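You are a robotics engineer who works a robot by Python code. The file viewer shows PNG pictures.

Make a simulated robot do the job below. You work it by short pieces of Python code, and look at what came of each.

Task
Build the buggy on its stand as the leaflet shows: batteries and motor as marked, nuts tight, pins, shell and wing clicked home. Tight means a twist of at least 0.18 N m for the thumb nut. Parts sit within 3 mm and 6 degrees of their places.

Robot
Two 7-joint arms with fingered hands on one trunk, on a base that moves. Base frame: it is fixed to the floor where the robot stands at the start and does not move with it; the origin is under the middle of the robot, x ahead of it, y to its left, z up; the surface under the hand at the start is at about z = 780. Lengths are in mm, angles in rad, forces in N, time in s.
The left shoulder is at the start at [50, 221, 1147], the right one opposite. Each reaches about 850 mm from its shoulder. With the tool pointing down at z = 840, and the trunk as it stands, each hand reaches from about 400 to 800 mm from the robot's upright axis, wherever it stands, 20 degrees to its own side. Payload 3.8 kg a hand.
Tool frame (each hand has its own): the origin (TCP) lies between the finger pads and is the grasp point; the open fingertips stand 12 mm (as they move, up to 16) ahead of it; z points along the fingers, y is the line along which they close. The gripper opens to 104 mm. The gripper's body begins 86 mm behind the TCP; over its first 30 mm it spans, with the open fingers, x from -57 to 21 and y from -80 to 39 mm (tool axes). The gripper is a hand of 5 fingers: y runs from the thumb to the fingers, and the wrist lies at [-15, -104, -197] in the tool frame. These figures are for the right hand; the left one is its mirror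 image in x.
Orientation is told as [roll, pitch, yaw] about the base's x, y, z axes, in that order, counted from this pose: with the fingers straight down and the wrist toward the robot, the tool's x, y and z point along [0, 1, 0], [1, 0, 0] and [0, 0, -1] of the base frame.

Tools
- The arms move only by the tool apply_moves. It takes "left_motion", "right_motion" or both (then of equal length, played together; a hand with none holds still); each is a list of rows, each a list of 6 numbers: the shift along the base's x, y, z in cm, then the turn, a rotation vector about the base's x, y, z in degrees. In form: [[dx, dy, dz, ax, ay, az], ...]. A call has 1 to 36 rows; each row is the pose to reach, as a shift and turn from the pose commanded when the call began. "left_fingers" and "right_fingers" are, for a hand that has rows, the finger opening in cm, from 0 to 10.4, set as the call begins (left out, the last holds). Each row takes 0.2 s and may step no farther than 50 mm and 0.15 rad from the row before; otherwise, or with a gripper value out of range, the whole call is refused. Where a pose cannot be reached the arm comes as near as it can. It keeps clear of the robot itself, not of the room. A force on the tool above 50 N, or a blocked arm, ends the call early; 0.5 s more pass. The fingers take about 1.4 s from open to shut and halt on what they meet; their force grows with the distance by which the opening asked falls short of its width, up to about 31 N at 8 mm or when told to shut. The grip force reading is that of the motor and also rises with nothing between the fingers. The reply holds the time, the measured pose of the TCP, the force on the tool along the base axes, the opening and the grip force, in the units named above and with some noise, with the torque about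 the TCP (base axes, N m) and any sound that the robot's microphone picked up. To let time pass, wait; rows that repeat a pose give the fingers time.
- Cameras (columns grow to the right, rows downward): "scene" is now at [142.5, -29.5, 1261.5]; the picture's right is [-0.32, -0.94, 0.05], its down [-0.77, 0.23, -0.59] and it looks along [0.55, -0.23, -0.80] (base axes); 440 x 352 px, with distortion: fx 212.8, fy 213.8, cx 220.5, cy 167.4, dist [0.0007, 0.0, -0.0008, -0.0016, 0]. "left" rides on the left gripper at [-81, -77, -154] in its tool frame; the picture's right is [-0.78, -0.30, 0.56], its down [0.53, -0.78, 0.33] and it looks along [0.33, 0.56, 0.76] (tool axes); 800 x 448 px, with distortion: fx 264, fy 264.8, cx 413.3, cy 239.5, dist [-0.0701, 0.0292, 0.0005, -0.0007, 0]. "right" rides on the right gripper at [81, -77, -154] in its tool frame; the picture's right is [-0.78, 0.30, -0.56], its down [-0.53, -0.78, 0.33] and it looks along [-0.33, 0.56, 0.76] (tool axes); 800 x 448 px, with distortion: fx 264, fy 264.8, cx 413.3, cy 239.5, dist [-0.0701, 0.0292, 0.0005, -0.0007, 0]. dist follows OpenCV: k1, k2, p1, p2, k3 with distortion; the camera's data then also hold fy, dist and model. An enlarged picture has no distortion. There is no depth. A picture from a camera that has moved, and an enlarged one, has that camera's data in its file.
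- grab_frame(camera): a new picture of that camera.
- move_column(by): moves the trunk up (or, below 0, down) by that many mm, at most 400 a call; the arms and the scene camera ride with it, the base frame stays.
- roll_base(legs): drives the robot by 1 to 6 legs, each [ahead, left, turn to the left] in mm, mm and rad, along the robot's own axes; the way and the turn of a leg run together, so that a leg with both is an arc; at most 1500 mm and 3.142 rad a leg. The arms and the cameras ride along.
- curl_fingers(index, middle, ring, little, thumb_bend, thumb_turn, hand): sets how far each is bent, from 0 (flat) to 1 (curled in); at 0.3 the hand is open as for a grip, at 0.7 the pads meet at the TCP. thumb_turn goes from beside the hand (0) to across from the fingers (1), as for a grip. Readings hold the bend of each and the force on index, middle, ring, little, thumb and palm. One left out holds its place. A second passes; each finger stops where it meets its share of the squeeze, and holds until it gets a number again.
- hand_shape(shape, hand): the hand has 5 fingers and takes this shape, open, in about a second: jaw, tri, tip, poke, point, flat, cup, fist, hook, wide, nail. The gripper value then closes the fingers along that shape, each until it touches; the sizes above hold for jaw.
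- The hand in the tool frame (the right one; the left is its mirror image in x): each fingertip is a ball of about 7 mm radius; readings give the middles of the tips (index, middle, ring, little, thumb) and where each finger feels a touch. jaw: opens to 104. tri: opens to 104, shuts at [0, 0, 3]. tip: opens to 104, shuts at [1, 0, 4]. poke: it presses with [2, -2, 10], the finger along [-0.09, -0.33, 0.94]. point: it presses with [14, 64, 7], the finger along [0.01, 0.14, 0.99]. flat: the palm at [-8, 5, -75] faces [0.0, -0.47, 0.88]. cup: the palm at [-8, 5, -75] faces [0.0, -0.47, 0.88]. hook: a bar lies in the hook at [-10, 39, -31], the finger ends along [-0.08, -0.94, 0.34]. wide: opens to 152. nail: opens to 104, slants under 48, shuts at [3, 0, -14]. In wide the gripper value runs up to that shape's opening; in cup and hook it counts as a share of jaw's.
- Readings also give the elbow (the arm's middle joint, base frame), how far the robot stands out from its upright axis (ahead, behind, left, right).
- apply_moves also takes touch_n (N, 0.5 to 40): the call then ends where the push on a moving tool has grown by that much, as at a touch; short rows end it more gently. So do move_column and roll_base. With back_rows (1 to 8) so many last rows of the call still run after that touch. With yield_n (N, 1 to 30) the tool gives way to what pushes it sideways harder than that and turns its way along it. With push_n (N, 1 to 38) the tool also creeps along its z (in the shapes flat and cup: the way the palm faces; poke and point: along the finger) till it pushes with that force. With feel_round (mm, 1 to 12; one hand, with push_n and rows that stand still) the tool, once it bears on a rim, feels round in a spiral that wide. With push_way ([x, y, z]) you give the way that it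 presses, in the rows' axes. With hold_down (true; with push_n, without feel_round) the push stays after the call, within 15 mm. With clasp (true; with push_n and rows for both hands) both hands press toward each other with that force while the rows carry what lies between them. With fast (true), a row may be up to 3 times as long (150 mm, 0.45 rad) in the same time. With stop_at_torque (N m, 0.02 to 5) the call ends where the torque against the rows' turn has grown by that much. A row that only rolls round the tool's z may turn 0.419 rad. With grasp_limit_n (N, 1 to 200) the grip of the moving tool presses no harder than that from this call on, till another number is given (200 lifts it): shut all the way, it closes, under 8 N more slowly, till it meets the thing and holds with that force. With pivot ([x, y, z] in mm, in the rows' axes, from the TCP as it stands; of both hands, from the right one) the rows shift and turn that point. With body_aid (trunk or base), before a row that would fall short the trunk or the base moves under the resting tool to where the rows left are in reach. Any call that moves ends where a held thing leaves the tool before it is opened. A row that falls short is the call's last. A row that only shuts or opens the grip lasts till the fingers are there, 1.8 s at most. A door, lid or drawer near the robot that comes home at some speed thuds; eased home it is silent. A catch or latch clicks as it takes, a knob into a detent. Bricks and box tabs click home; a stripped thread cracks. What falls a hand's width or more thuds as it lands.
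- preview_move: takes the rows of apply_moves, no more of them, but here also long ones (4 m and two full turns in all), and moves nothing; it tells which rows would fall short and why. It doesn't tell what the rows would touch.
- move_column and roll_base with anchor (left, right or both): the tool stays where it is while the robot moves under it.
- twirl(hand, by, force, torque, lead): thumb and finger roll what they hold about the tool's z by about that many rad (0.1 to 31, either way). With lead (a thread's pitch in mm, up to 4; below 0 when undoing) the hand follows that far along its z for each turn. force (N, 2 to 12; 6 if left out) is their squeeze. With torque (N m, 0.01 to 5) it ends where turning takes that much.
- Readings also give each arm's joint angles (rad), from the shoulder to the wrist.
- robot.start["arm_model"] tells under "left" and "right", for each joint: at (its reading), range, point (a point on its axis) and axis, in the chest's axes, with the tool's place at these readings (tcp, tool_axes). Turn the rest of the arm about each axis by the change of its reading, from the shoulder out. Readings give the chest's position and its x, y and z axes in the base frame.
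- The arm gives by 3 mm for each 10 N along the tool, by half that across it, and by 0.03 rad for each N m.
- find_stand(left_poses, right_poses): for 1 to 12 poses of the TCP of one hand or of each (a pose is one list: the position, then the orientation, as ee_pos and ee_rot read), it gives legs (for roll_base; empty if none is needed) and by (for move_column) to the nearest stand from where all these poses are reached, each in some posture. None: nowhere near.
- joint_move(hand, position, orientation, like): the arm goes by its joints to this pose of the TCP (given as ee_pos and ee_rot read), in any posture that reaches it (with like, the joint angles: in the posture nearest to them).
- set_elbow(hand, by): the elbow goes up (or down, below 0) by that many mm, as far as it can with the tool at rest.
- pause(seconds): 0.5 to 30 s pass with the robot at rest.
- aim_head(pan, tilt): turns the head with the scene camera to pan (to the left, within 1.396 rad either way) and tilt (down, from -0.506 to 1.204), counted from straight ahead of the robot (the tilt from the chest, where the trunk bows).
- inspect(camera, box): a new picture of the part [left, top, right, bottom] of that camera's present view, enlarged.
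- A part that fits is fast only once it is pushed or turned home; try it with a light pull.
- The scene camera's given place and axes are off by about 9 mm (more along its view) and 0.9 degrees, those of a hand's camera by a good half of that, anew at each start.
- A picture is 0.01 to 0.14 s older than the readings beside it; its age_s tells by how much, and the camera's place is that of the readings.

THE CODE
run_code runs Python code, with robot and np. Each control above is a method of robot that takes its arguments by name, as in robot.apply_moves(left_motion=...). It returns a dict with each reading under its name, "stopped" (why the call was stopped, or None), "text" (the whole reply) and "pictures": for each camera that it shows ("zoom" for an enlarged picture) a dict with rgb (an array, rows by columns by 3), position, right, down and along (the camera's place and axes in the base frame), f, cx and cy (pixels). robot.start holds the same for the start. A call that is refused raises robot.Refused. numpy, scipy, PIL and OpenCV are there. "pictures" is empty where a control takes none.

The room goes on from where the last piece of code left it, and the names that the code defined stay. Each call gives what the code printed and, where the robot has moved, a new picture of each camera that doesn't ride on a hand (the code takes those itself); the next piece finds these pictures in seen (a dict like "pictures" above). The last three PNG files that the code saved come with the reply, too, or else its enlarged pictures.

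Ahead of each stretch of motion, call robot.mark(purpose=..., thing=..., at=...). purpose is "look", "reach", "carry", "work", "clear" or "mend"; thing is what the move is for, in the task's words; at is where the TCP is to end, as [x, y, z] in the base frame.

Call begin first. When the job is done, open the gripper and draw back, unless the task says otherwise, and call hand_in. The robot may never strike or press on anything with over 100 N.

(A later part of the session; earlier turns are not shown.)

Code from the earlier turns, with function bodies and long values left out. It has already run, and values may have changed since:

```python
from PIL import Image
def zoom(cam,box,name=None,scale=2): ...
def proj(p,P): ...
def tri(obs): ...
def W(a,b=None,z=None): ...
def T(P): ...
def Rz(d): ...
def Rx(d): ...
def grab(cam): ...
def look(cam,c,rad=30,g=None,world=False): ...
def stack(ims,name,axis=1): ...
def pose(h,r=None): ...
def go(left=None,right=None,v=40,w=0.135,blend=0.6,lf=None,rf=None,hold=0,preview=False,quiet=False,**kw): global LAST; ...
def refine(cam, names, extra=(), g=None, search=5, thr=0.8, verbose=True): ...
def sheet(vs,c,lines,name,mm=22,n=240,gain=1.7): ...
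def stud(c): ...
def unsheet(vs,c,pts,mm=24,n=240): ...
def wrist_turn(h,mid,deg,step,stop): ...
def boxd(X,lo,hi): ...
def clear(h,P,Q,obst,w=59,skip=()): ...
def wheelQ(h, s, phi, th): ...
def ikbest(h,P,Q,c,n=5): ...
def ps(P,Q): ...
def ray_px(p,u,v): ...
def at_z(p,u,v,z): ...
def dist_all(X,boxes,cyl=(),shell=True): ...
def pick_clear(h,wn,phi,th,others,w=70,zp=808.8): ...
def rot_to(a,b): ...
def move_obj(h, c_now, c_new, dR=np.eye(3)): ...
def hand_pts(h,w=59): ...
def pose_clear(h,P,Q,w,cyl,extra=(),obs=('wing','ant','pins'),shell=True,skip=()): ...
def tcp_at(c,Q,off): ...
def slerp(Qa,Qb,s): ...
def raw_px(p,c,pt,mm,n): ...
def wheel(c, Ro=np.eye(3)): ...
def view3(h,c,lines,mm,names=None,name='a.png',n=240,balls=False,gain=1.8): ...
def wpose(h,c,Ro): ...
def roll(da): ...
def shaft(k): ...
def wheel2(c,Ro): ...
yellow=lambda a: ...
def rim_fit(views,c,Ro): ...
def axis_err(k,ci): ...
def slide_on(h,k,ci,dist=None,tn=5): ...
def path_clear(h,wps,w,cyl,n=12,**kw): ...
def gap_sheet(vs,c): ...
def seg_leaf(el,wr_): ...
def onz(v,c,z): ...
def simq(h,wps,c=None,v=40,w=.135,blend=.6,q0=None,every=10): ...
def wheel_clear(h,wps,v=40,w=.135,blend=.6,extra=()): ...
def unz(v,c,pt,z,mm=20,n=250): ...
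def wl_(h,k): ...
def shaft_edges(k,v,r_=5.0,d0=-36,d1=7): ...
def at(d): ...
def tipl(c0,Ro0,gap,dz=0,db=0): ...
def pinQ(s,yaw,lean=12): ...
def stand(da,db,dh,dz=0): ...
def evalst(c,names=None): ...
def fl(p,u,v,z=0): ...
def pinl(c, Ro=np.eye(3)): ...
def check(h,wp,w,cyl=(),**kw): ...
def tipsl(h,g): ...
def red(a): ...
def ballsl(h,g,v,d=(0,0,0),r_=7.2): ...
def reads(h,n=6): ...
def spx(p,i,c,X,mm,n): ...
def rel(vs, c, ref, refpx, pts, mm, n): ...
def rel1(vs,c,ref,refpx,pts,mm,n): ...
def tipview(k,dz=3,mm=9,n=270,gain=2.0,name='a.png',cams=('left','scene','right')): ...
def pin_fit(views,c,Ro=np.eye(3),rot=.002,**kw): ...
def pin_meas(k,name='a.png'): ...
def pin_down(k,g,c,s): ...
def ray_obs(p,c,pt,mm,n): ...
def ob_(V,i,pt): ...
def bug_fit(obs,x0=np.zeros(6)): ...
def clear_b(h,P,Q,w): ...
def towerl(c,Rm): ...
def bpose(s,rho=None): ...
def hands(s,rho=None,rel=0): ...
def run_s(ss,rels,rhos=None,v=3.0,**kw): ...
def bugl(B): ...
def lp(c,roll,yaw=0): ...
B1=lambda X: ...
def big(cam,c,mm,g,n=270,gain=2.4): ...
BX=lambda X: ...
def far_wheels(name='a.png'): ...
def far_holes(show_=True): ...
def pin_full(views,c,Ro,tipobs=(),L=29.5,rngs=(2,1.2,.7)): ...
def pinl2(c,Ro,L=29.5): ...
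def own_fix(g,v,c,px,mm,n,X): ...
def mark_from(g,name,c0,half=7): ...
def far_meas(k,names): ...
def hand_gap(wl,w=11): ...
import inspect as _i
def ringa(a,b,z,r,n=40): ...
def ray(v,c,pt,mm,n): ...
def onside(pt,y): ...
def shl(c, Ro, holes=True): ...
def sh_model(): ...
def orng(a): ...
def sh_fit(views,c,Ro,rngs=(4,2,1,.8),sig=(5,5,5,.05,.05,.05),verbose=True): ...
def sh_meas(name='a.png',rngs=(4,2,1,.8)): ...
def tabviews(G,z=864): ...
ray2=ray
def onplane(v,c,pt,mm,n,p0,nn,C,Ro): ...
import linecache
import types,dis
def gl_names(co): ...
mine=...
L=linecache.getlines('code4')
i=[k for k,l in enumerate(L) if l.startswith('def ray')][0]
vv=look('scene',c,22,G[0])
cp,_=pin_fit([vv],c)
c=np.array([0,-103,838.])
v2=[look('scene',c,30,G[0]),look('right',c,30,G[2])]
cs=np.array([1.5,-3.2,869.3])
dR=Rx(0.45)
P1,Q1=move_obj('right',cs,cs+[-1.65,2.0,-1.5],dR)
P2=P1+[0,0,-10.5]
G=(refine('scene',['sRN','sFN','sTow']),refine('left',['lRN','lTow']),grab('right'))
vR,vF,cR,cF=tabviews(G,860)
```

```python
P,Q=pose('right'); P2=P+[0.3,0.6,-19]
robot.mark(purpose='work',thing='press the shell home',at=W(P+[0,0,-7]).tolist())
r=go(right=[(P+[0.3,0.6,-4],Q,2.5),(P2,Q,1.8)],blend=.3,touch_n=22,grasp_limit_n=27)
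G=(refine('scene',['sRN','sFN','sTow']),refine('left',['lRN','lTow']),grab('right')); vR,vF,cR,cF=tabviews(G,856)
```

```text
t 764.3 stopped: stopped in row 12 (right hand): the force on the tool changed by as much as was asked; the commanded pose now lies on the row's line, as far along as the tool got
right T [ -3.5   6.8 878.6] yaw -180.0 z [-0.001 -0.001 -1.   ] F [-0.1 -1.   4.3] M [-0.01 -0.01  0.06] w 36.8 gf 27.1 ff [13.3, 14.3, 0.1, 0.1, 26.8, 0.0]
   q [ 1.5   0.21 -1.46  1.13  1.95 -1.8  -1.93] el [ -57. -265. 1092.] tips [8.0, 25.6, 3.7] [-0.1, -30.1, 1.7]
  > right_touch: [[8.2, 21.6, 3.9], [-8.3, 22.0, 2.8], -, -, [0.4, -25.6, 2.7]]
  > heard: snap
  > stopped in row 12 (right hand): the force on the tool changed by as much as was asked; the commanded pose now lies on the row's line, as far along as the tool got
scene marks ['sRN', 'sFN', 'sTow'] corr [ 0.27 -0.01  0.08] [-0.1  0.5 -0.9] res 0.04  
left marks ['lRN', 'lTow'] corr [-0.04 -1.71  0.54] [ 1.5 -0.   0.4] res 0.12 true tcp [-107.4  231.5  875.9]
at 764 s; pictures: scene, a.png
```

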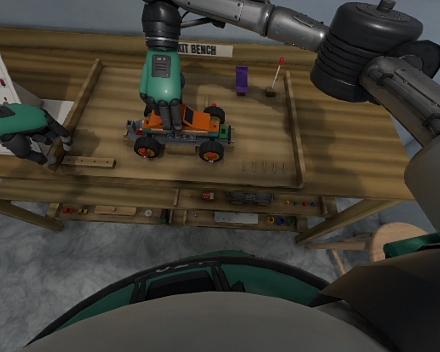

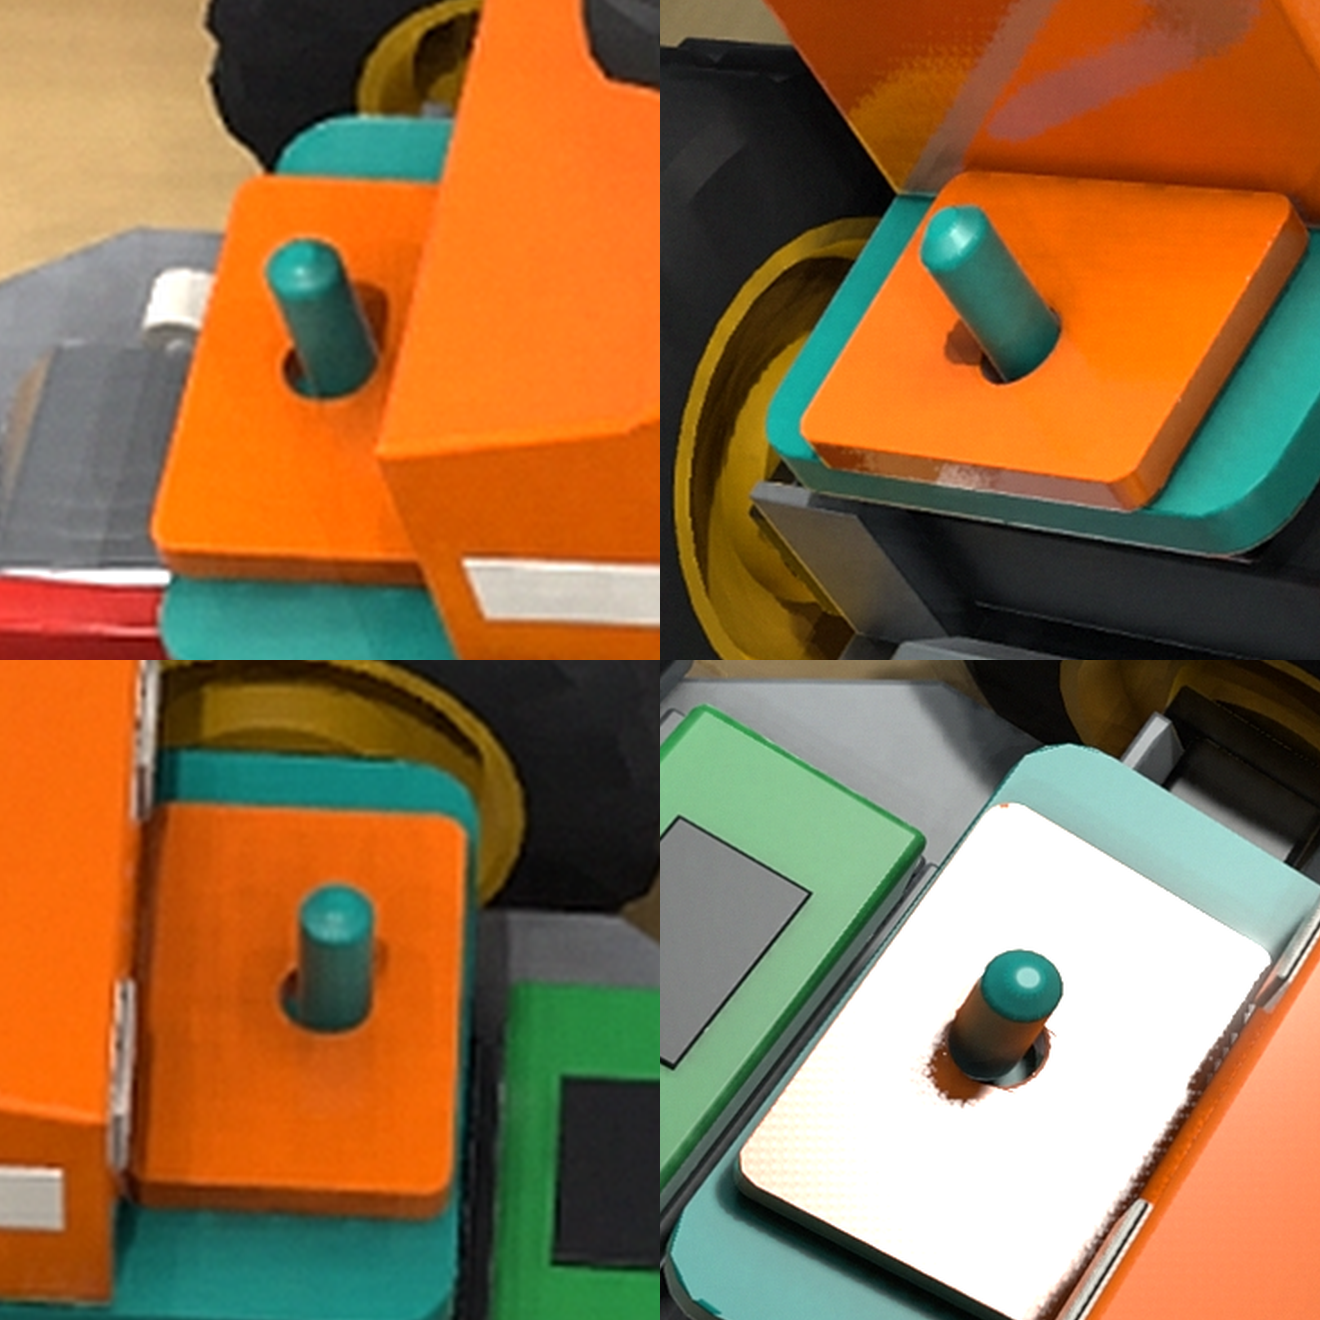

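```python
print(r['text'][-300:])
ca=np.array([-18,-76,852.]); cb=np.array([-18,76,852.]); cc=np.array([16,-78,852.])
stack([big('scene',cb,18,G[0],330,2.3),big('scene',ca,18,G[0],330,2.3),big('right',cc,18,G[2],330,1.6)],'a.png')
c=np.array([0,0,862.]); v=look('scene',c,100,G[0]); cf,Rf=sh_fit([v],[0,0,850.7],Rz(90)); sheet([v],c,shl(cf,Rf),'b.png',95,600,1.9);
```

```text
]
chest axes: [[0.9866, -0.0851, -0.1389], [0.086, 0.9963, 0.0001], [0.1384, -0.012, 0.9903]]
head pan, tilt: [-0.202, 0.948]
heard: snap
stopped in row 12 (right hand): the force on the tool changed by as much as was asked; the commanded pose now lies on the row's line, as far along as the tool got
shell [ -0.55  -0.54 852.61] rpy [ 0.24 -0.23 91.04] n [270] med 0.08
at 764 s; pictures: a.png, b.png
```

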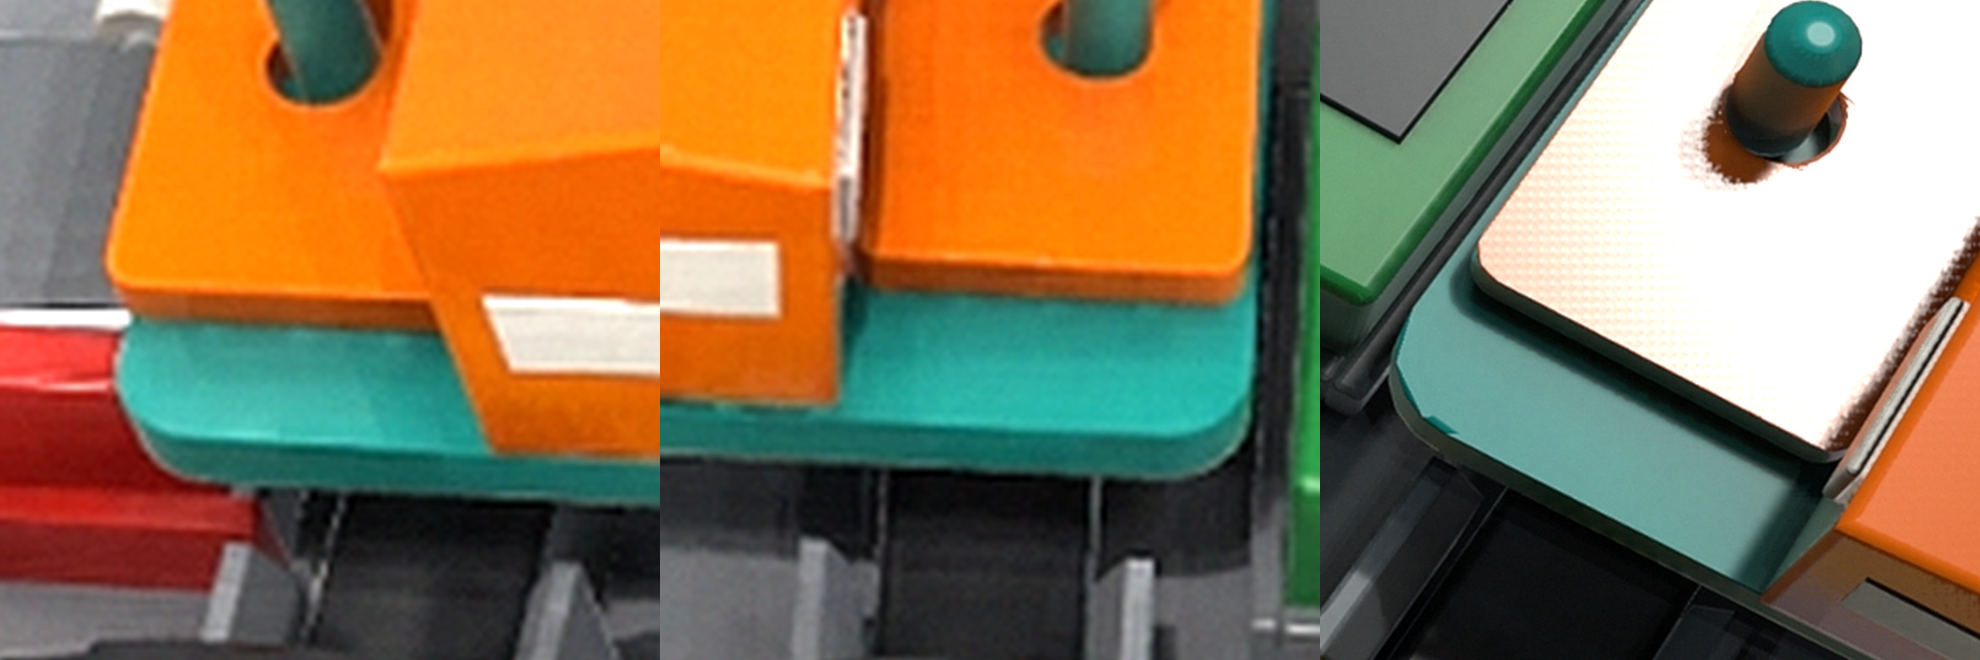

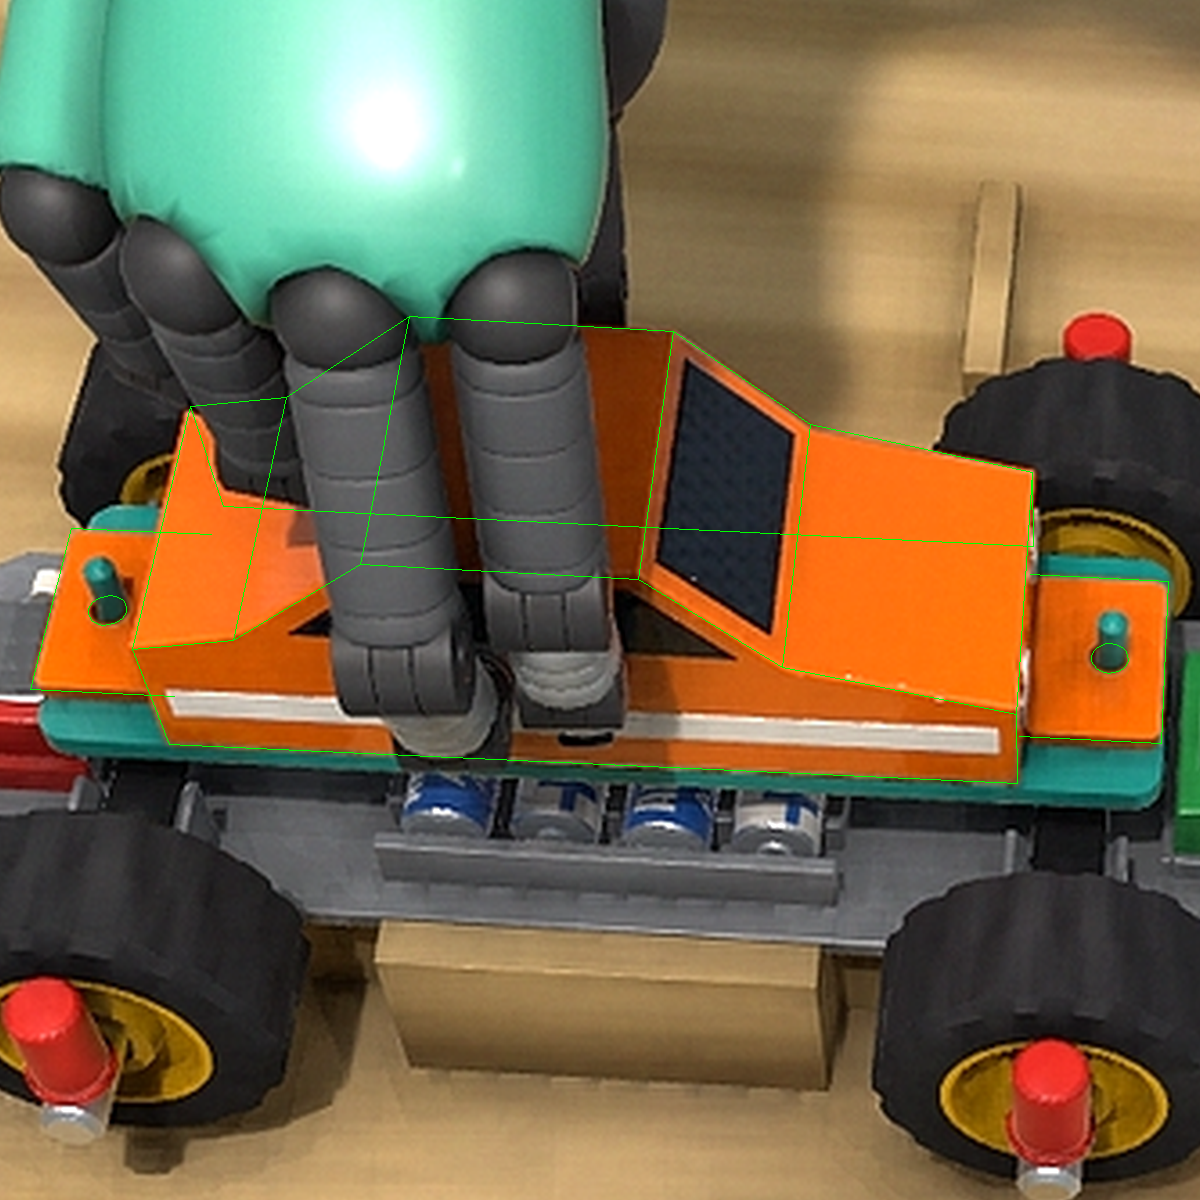

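```python
a1=unsheet(vF,cF,[(337,917),(1022,987)],22,330); a2=unsheet(vF,cF,[(327,997),(997,1047)],22,330); print('front',(a1-a2).round(2))
a1=unsheet(vR,cR,[(305,272),(954,241)],22,330); a2=unsheet(vR,cR,[(330,364),(1019,345)],22,330); print('rear',(a1-a2).round(2))
stack([big('right',np.array([0,-80,858.]),10,G[2],330,1.0),big('scene',np.array([0,-80,858.]),10,G[0],330,2.0),big('scene',np.array([0,80,858.]),10,G[0],330,2.0)],'a.png')
```

```text
[  1.26 -80.33 862.21] res px [[-13.0, -0.4], [-12.5, -6.8]]
[  2.01 -79.66 852.96] res px [[-14.1, -0.5], [-13.3, -7.1]]
front [-0.75 -0.67  9.24]
[ -1.5   78.42 863.81] res px [[0.3, 0.8], [-0.8, -0.3]]
[ -1.89  79.04 854.98] res px [[0.2, 0.7], [-0.7, -0.2]]
rear [ 0.39 -0.63  8.83]
at 764 s; pictures: a.png
```

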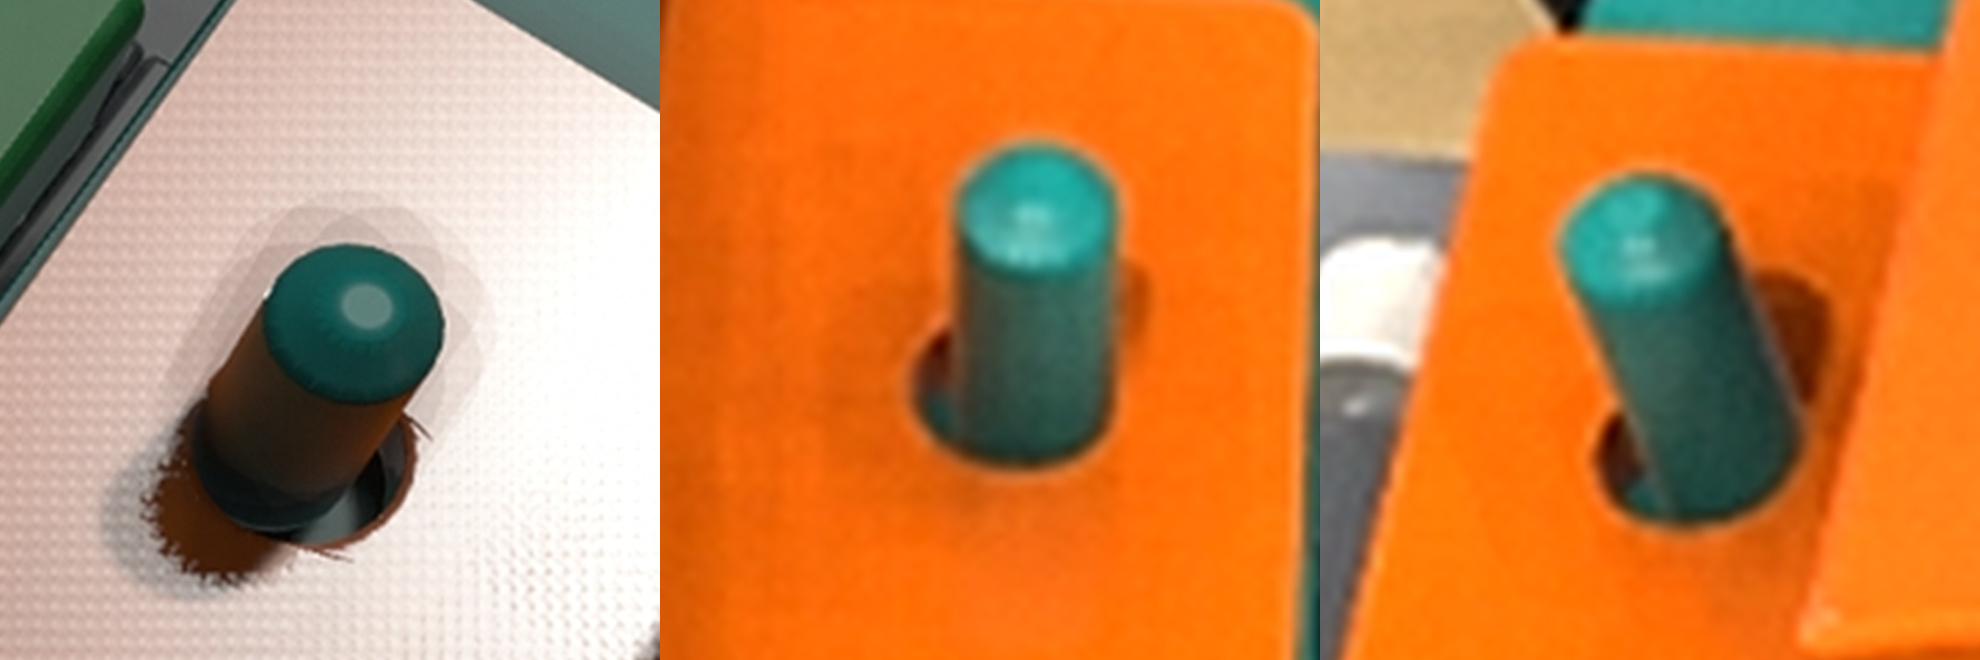

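```python
P,Q=pose('right')
robot.mark(purpose='work',thing='light pull on the shell',at=W(P+[0,0,1.5]).tolist())
r=go(right=[(P+[0,0,4.2],Q,2.5)],hold=2)
G=(refine('scene',['sRN','sFN','sTow']),refine('left',['lRN','lTow']),grab('right')); vR,vF,cR,cF=tabviews(G,856)
```

```text
t 765.8 stopped: None
right T [ -3.1   6.4 880.4] yaw 179.7 z [-0.001 -0.001 -1.   ] F [ 0.1  1.  -5.7] M [-0.05 -0.03  0.  ] w 36.7 gf 26.8 ff [12.7, 13.3, 0.0, 0.0, 26.3, 0.0]
   q [ 1.5   0.21 -1.45  1.14  1.96 -1.8  -1.92] el [ -59. -265. 1089.] tips [8.0, 25.6, 3.7] [-0.1, -30.1, 1.7]
  > right_touch: [[8.3, 21.4, 4.6], [-8.4, 22.8, 2.9], -, -, [-0.3, -25.5, 2.8]]
scene marks ['sRN', 'sFN', 'sTow'] corr [0.58 0.05 0.43] [-0.2  1.4 -2.6] res 0.12  
left marks ['lRN', 'lTow'] corr [ 0.94 -1.55  0.42] [1.4 1.  0.6] res 0.12 true tcp [-106.7  231.4  875.1]
at 766 s; pictures: scene, a.png
```

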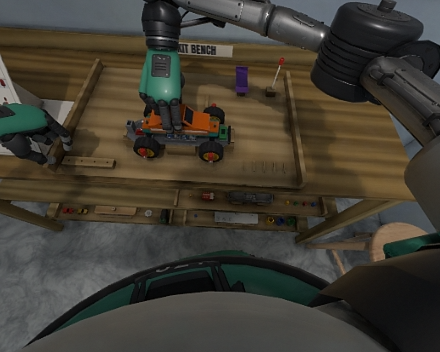

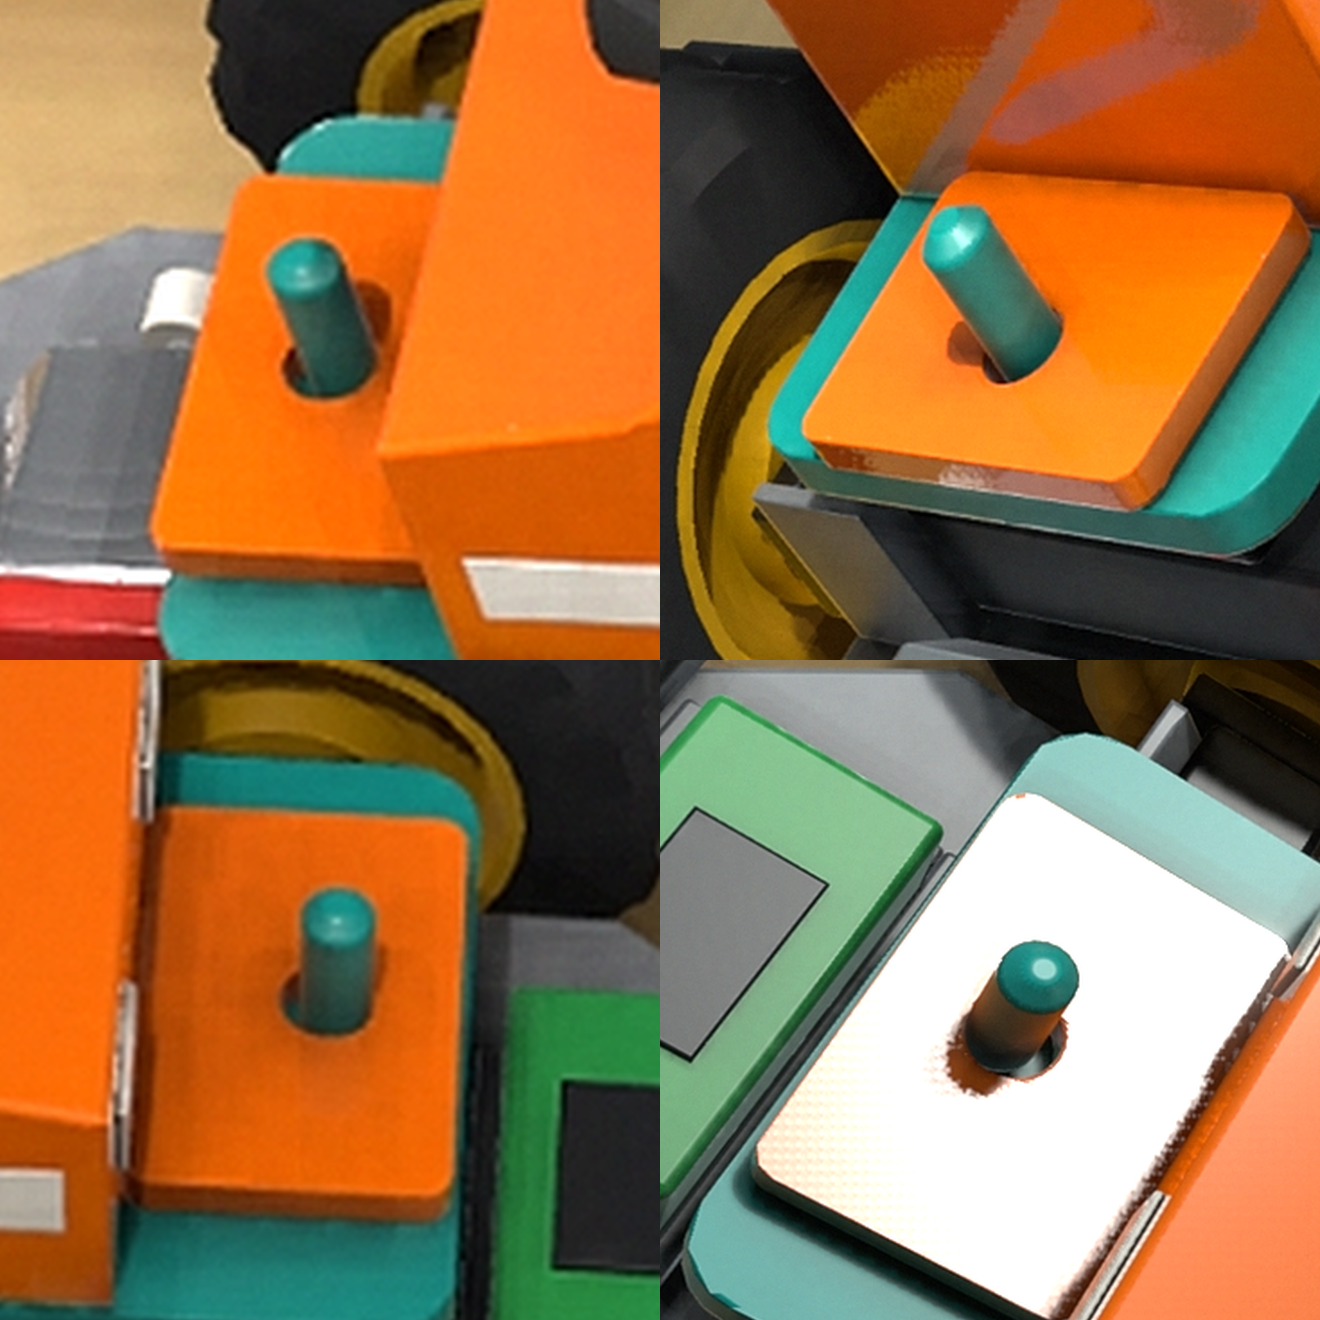

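```python
import os,glob
print([(f,os.path.getsize(f)) for f in glob.glob('*.png')], os.getcwd())
pics=[(k,v['rgb'].shape,T(v['position']).round()) for k,v in globals().items() if isinstance(v,dict) and 'rgb' in v and 'position' in v]
print(pics[:80])
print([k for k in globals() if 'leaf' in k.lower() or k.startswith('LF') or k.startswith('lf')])
gs=G[0]; gl=G[1]
stack([big('scene',np.array([189,-147,825.]),62,gs,330,2.0),big('scene',np.array([190,-241,855.]),70,gs,330,2.0),np.array(Image.fromarray(gl['rgb']).resize((1178,660)))[:,:660]],'a.png')
```

```text
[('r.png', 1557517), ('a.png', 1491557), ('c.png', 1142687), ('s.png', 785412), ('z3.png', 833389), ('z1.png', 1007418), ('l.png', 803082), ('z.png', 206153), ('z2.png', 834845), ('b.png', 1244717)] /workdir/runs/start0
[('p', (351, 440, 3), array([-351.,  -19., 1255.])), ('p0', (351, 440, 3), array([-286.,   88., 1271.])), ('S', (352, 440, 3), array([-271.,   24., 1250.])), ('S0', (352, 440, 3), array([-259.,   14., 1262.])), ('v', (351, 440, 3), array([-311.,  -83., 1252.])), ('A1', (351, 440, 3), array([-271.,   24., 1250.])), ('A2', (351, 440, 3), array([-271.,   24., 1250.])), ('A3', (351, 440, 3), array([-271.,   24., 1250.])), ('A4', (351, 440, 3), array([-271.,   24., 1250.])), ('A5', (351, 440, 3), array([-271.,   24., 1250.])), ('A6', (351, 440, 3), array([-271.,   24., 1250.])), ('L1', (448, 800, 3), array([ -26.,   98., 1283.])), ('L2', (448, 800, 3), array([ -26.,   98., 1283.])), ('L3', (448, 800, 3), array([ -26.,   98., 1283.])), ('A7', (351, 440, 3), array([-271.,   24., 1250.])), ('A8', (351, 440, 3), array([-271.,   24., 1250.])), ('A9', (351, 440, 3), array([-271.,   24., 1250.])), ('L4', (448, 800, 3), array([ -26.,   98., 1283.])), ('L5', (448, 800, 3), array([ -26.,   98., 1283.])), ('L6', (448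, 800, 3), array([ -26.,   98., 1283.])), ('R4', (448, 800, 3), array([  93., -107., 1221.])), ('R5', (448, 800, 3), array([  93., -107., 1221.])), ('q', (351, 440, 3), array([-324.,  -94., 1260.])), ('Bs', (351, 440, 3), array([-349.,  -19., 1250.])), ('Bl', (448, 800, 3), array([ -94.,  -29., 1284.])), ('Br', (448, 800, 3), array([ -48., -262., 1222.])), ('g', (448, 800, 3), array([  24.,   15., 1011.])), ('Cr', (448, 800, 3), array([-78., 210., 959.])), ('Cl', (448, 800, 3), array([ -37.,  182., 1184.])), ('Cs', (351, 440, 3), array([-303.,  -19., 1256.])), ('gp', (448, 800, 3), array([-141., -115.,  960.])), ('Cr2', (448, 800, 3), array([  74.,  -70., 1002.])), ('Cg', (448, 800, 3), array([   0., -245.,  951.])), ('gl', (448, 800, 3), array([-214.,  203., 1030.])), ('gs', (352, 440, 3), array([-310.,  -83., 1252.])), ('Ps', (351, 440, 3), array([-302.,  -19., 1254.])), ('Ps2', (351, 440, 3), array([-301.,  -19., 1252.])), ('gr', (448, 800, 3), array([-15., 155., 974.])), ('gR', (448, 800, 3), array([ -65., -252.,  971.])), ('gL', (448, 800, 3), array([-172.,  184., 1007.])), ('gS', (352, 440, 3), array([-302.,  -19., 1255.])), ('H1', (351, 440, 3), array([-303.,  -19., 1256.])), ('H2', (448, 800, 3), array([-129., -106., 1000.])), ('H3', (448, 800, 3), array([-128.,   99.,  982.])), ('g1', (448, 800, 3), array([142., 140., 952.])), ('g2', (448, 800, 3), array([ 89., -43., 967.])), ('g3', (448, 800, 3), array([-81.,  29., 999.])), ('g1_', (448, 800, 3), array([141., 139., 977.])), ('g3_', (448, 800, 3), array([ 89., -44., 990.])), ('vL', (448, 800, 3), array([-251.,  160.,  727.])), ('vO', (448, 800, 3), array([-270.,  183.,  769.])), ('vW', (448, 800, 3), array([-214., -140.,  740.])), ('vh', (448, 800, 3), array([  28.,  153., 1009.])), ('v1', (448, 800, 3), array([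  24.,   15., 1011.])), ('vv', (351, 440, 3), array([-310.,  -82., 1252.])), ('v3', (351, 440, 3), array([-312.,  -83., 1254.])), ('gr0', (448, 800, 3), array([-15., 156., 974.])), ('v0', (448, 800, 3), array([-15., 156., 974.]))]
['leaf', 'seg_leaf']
at 766 s; pictures: a.png
```

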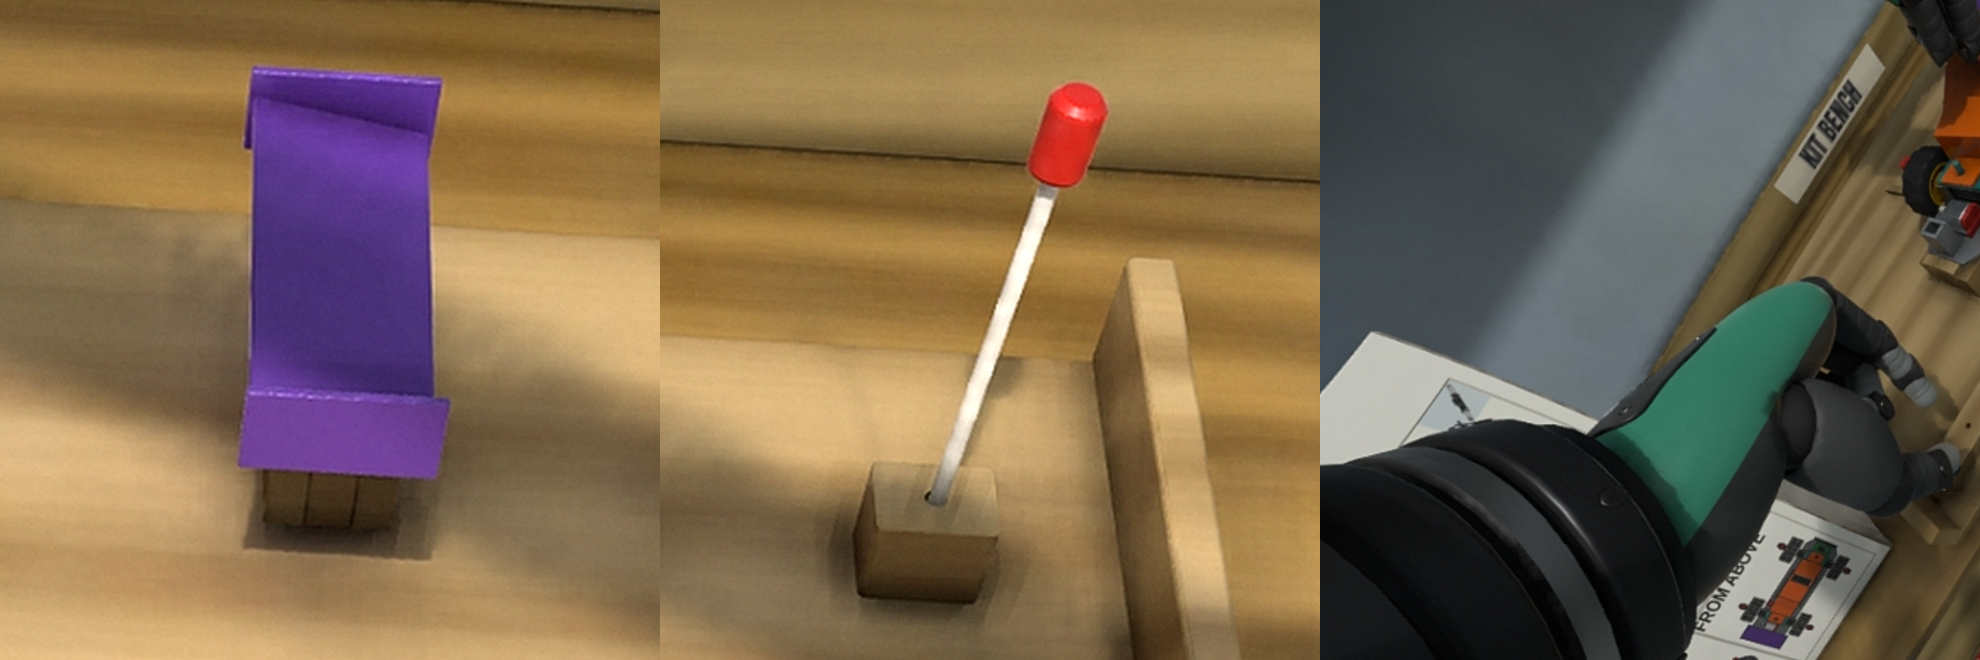

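View /workdir/runs/start0/z3.png

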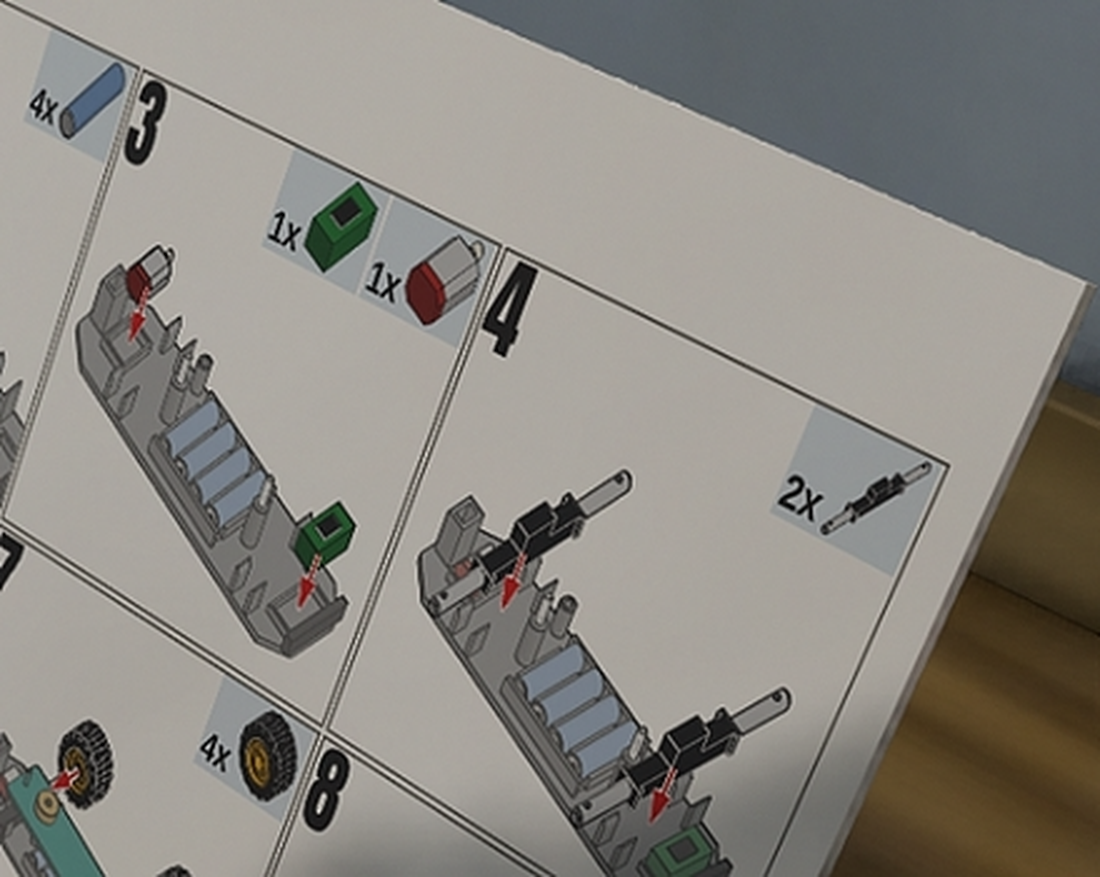

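View /workdir/runs/start0/z2.png

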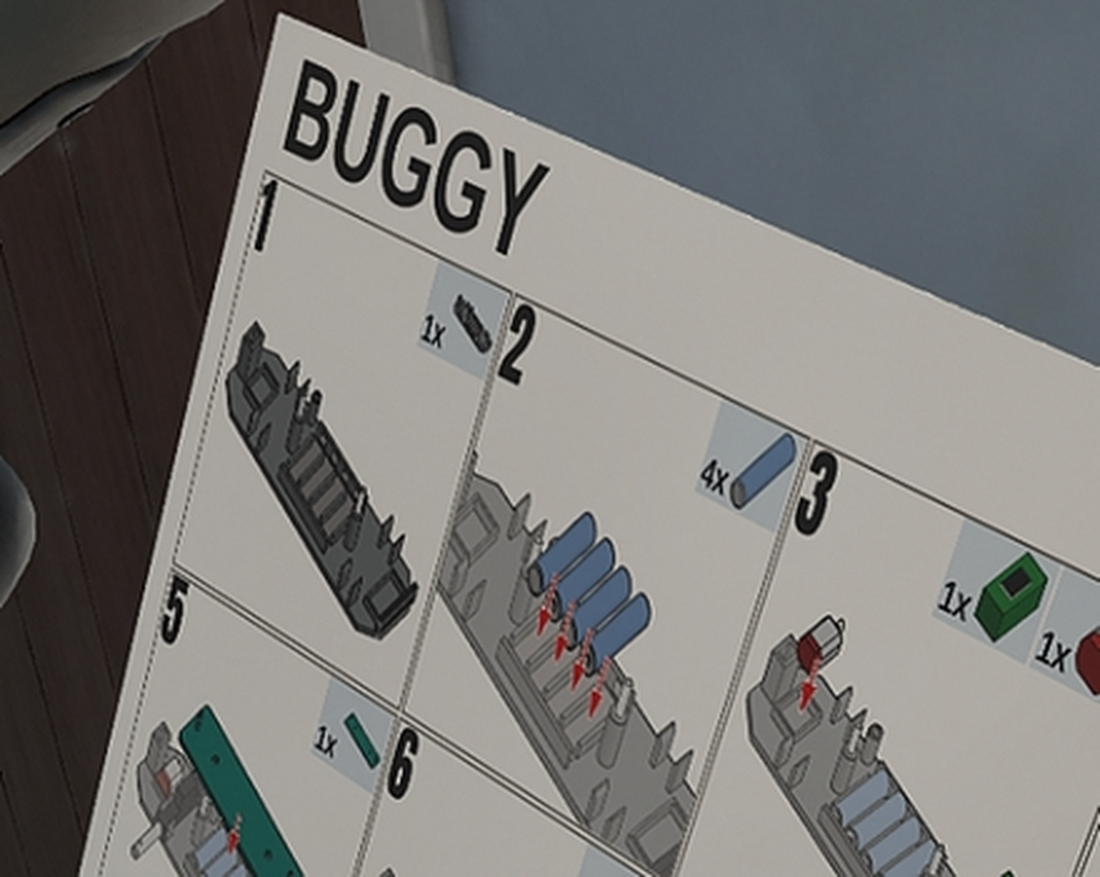

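View /workdir/runs/start0/z.png

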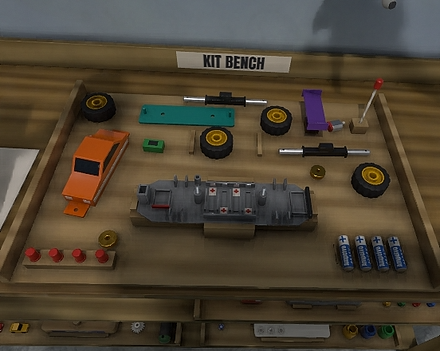

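```python
Image.fromarray(np.clip(gl['rgb']*1.6,0,255).astype(np.uint8)).resize((1600,896)).save('b.png')
z1=zoom('left',[190,322,415,447]); Image.fromarray(np.clip(z1['rgb']*1.6,0,255).astype(np.uint8)).resize((1600,896),Image.LANCZOS).save('a.png')
```

```text
at 766 s; pictures: b.png, a.png
```

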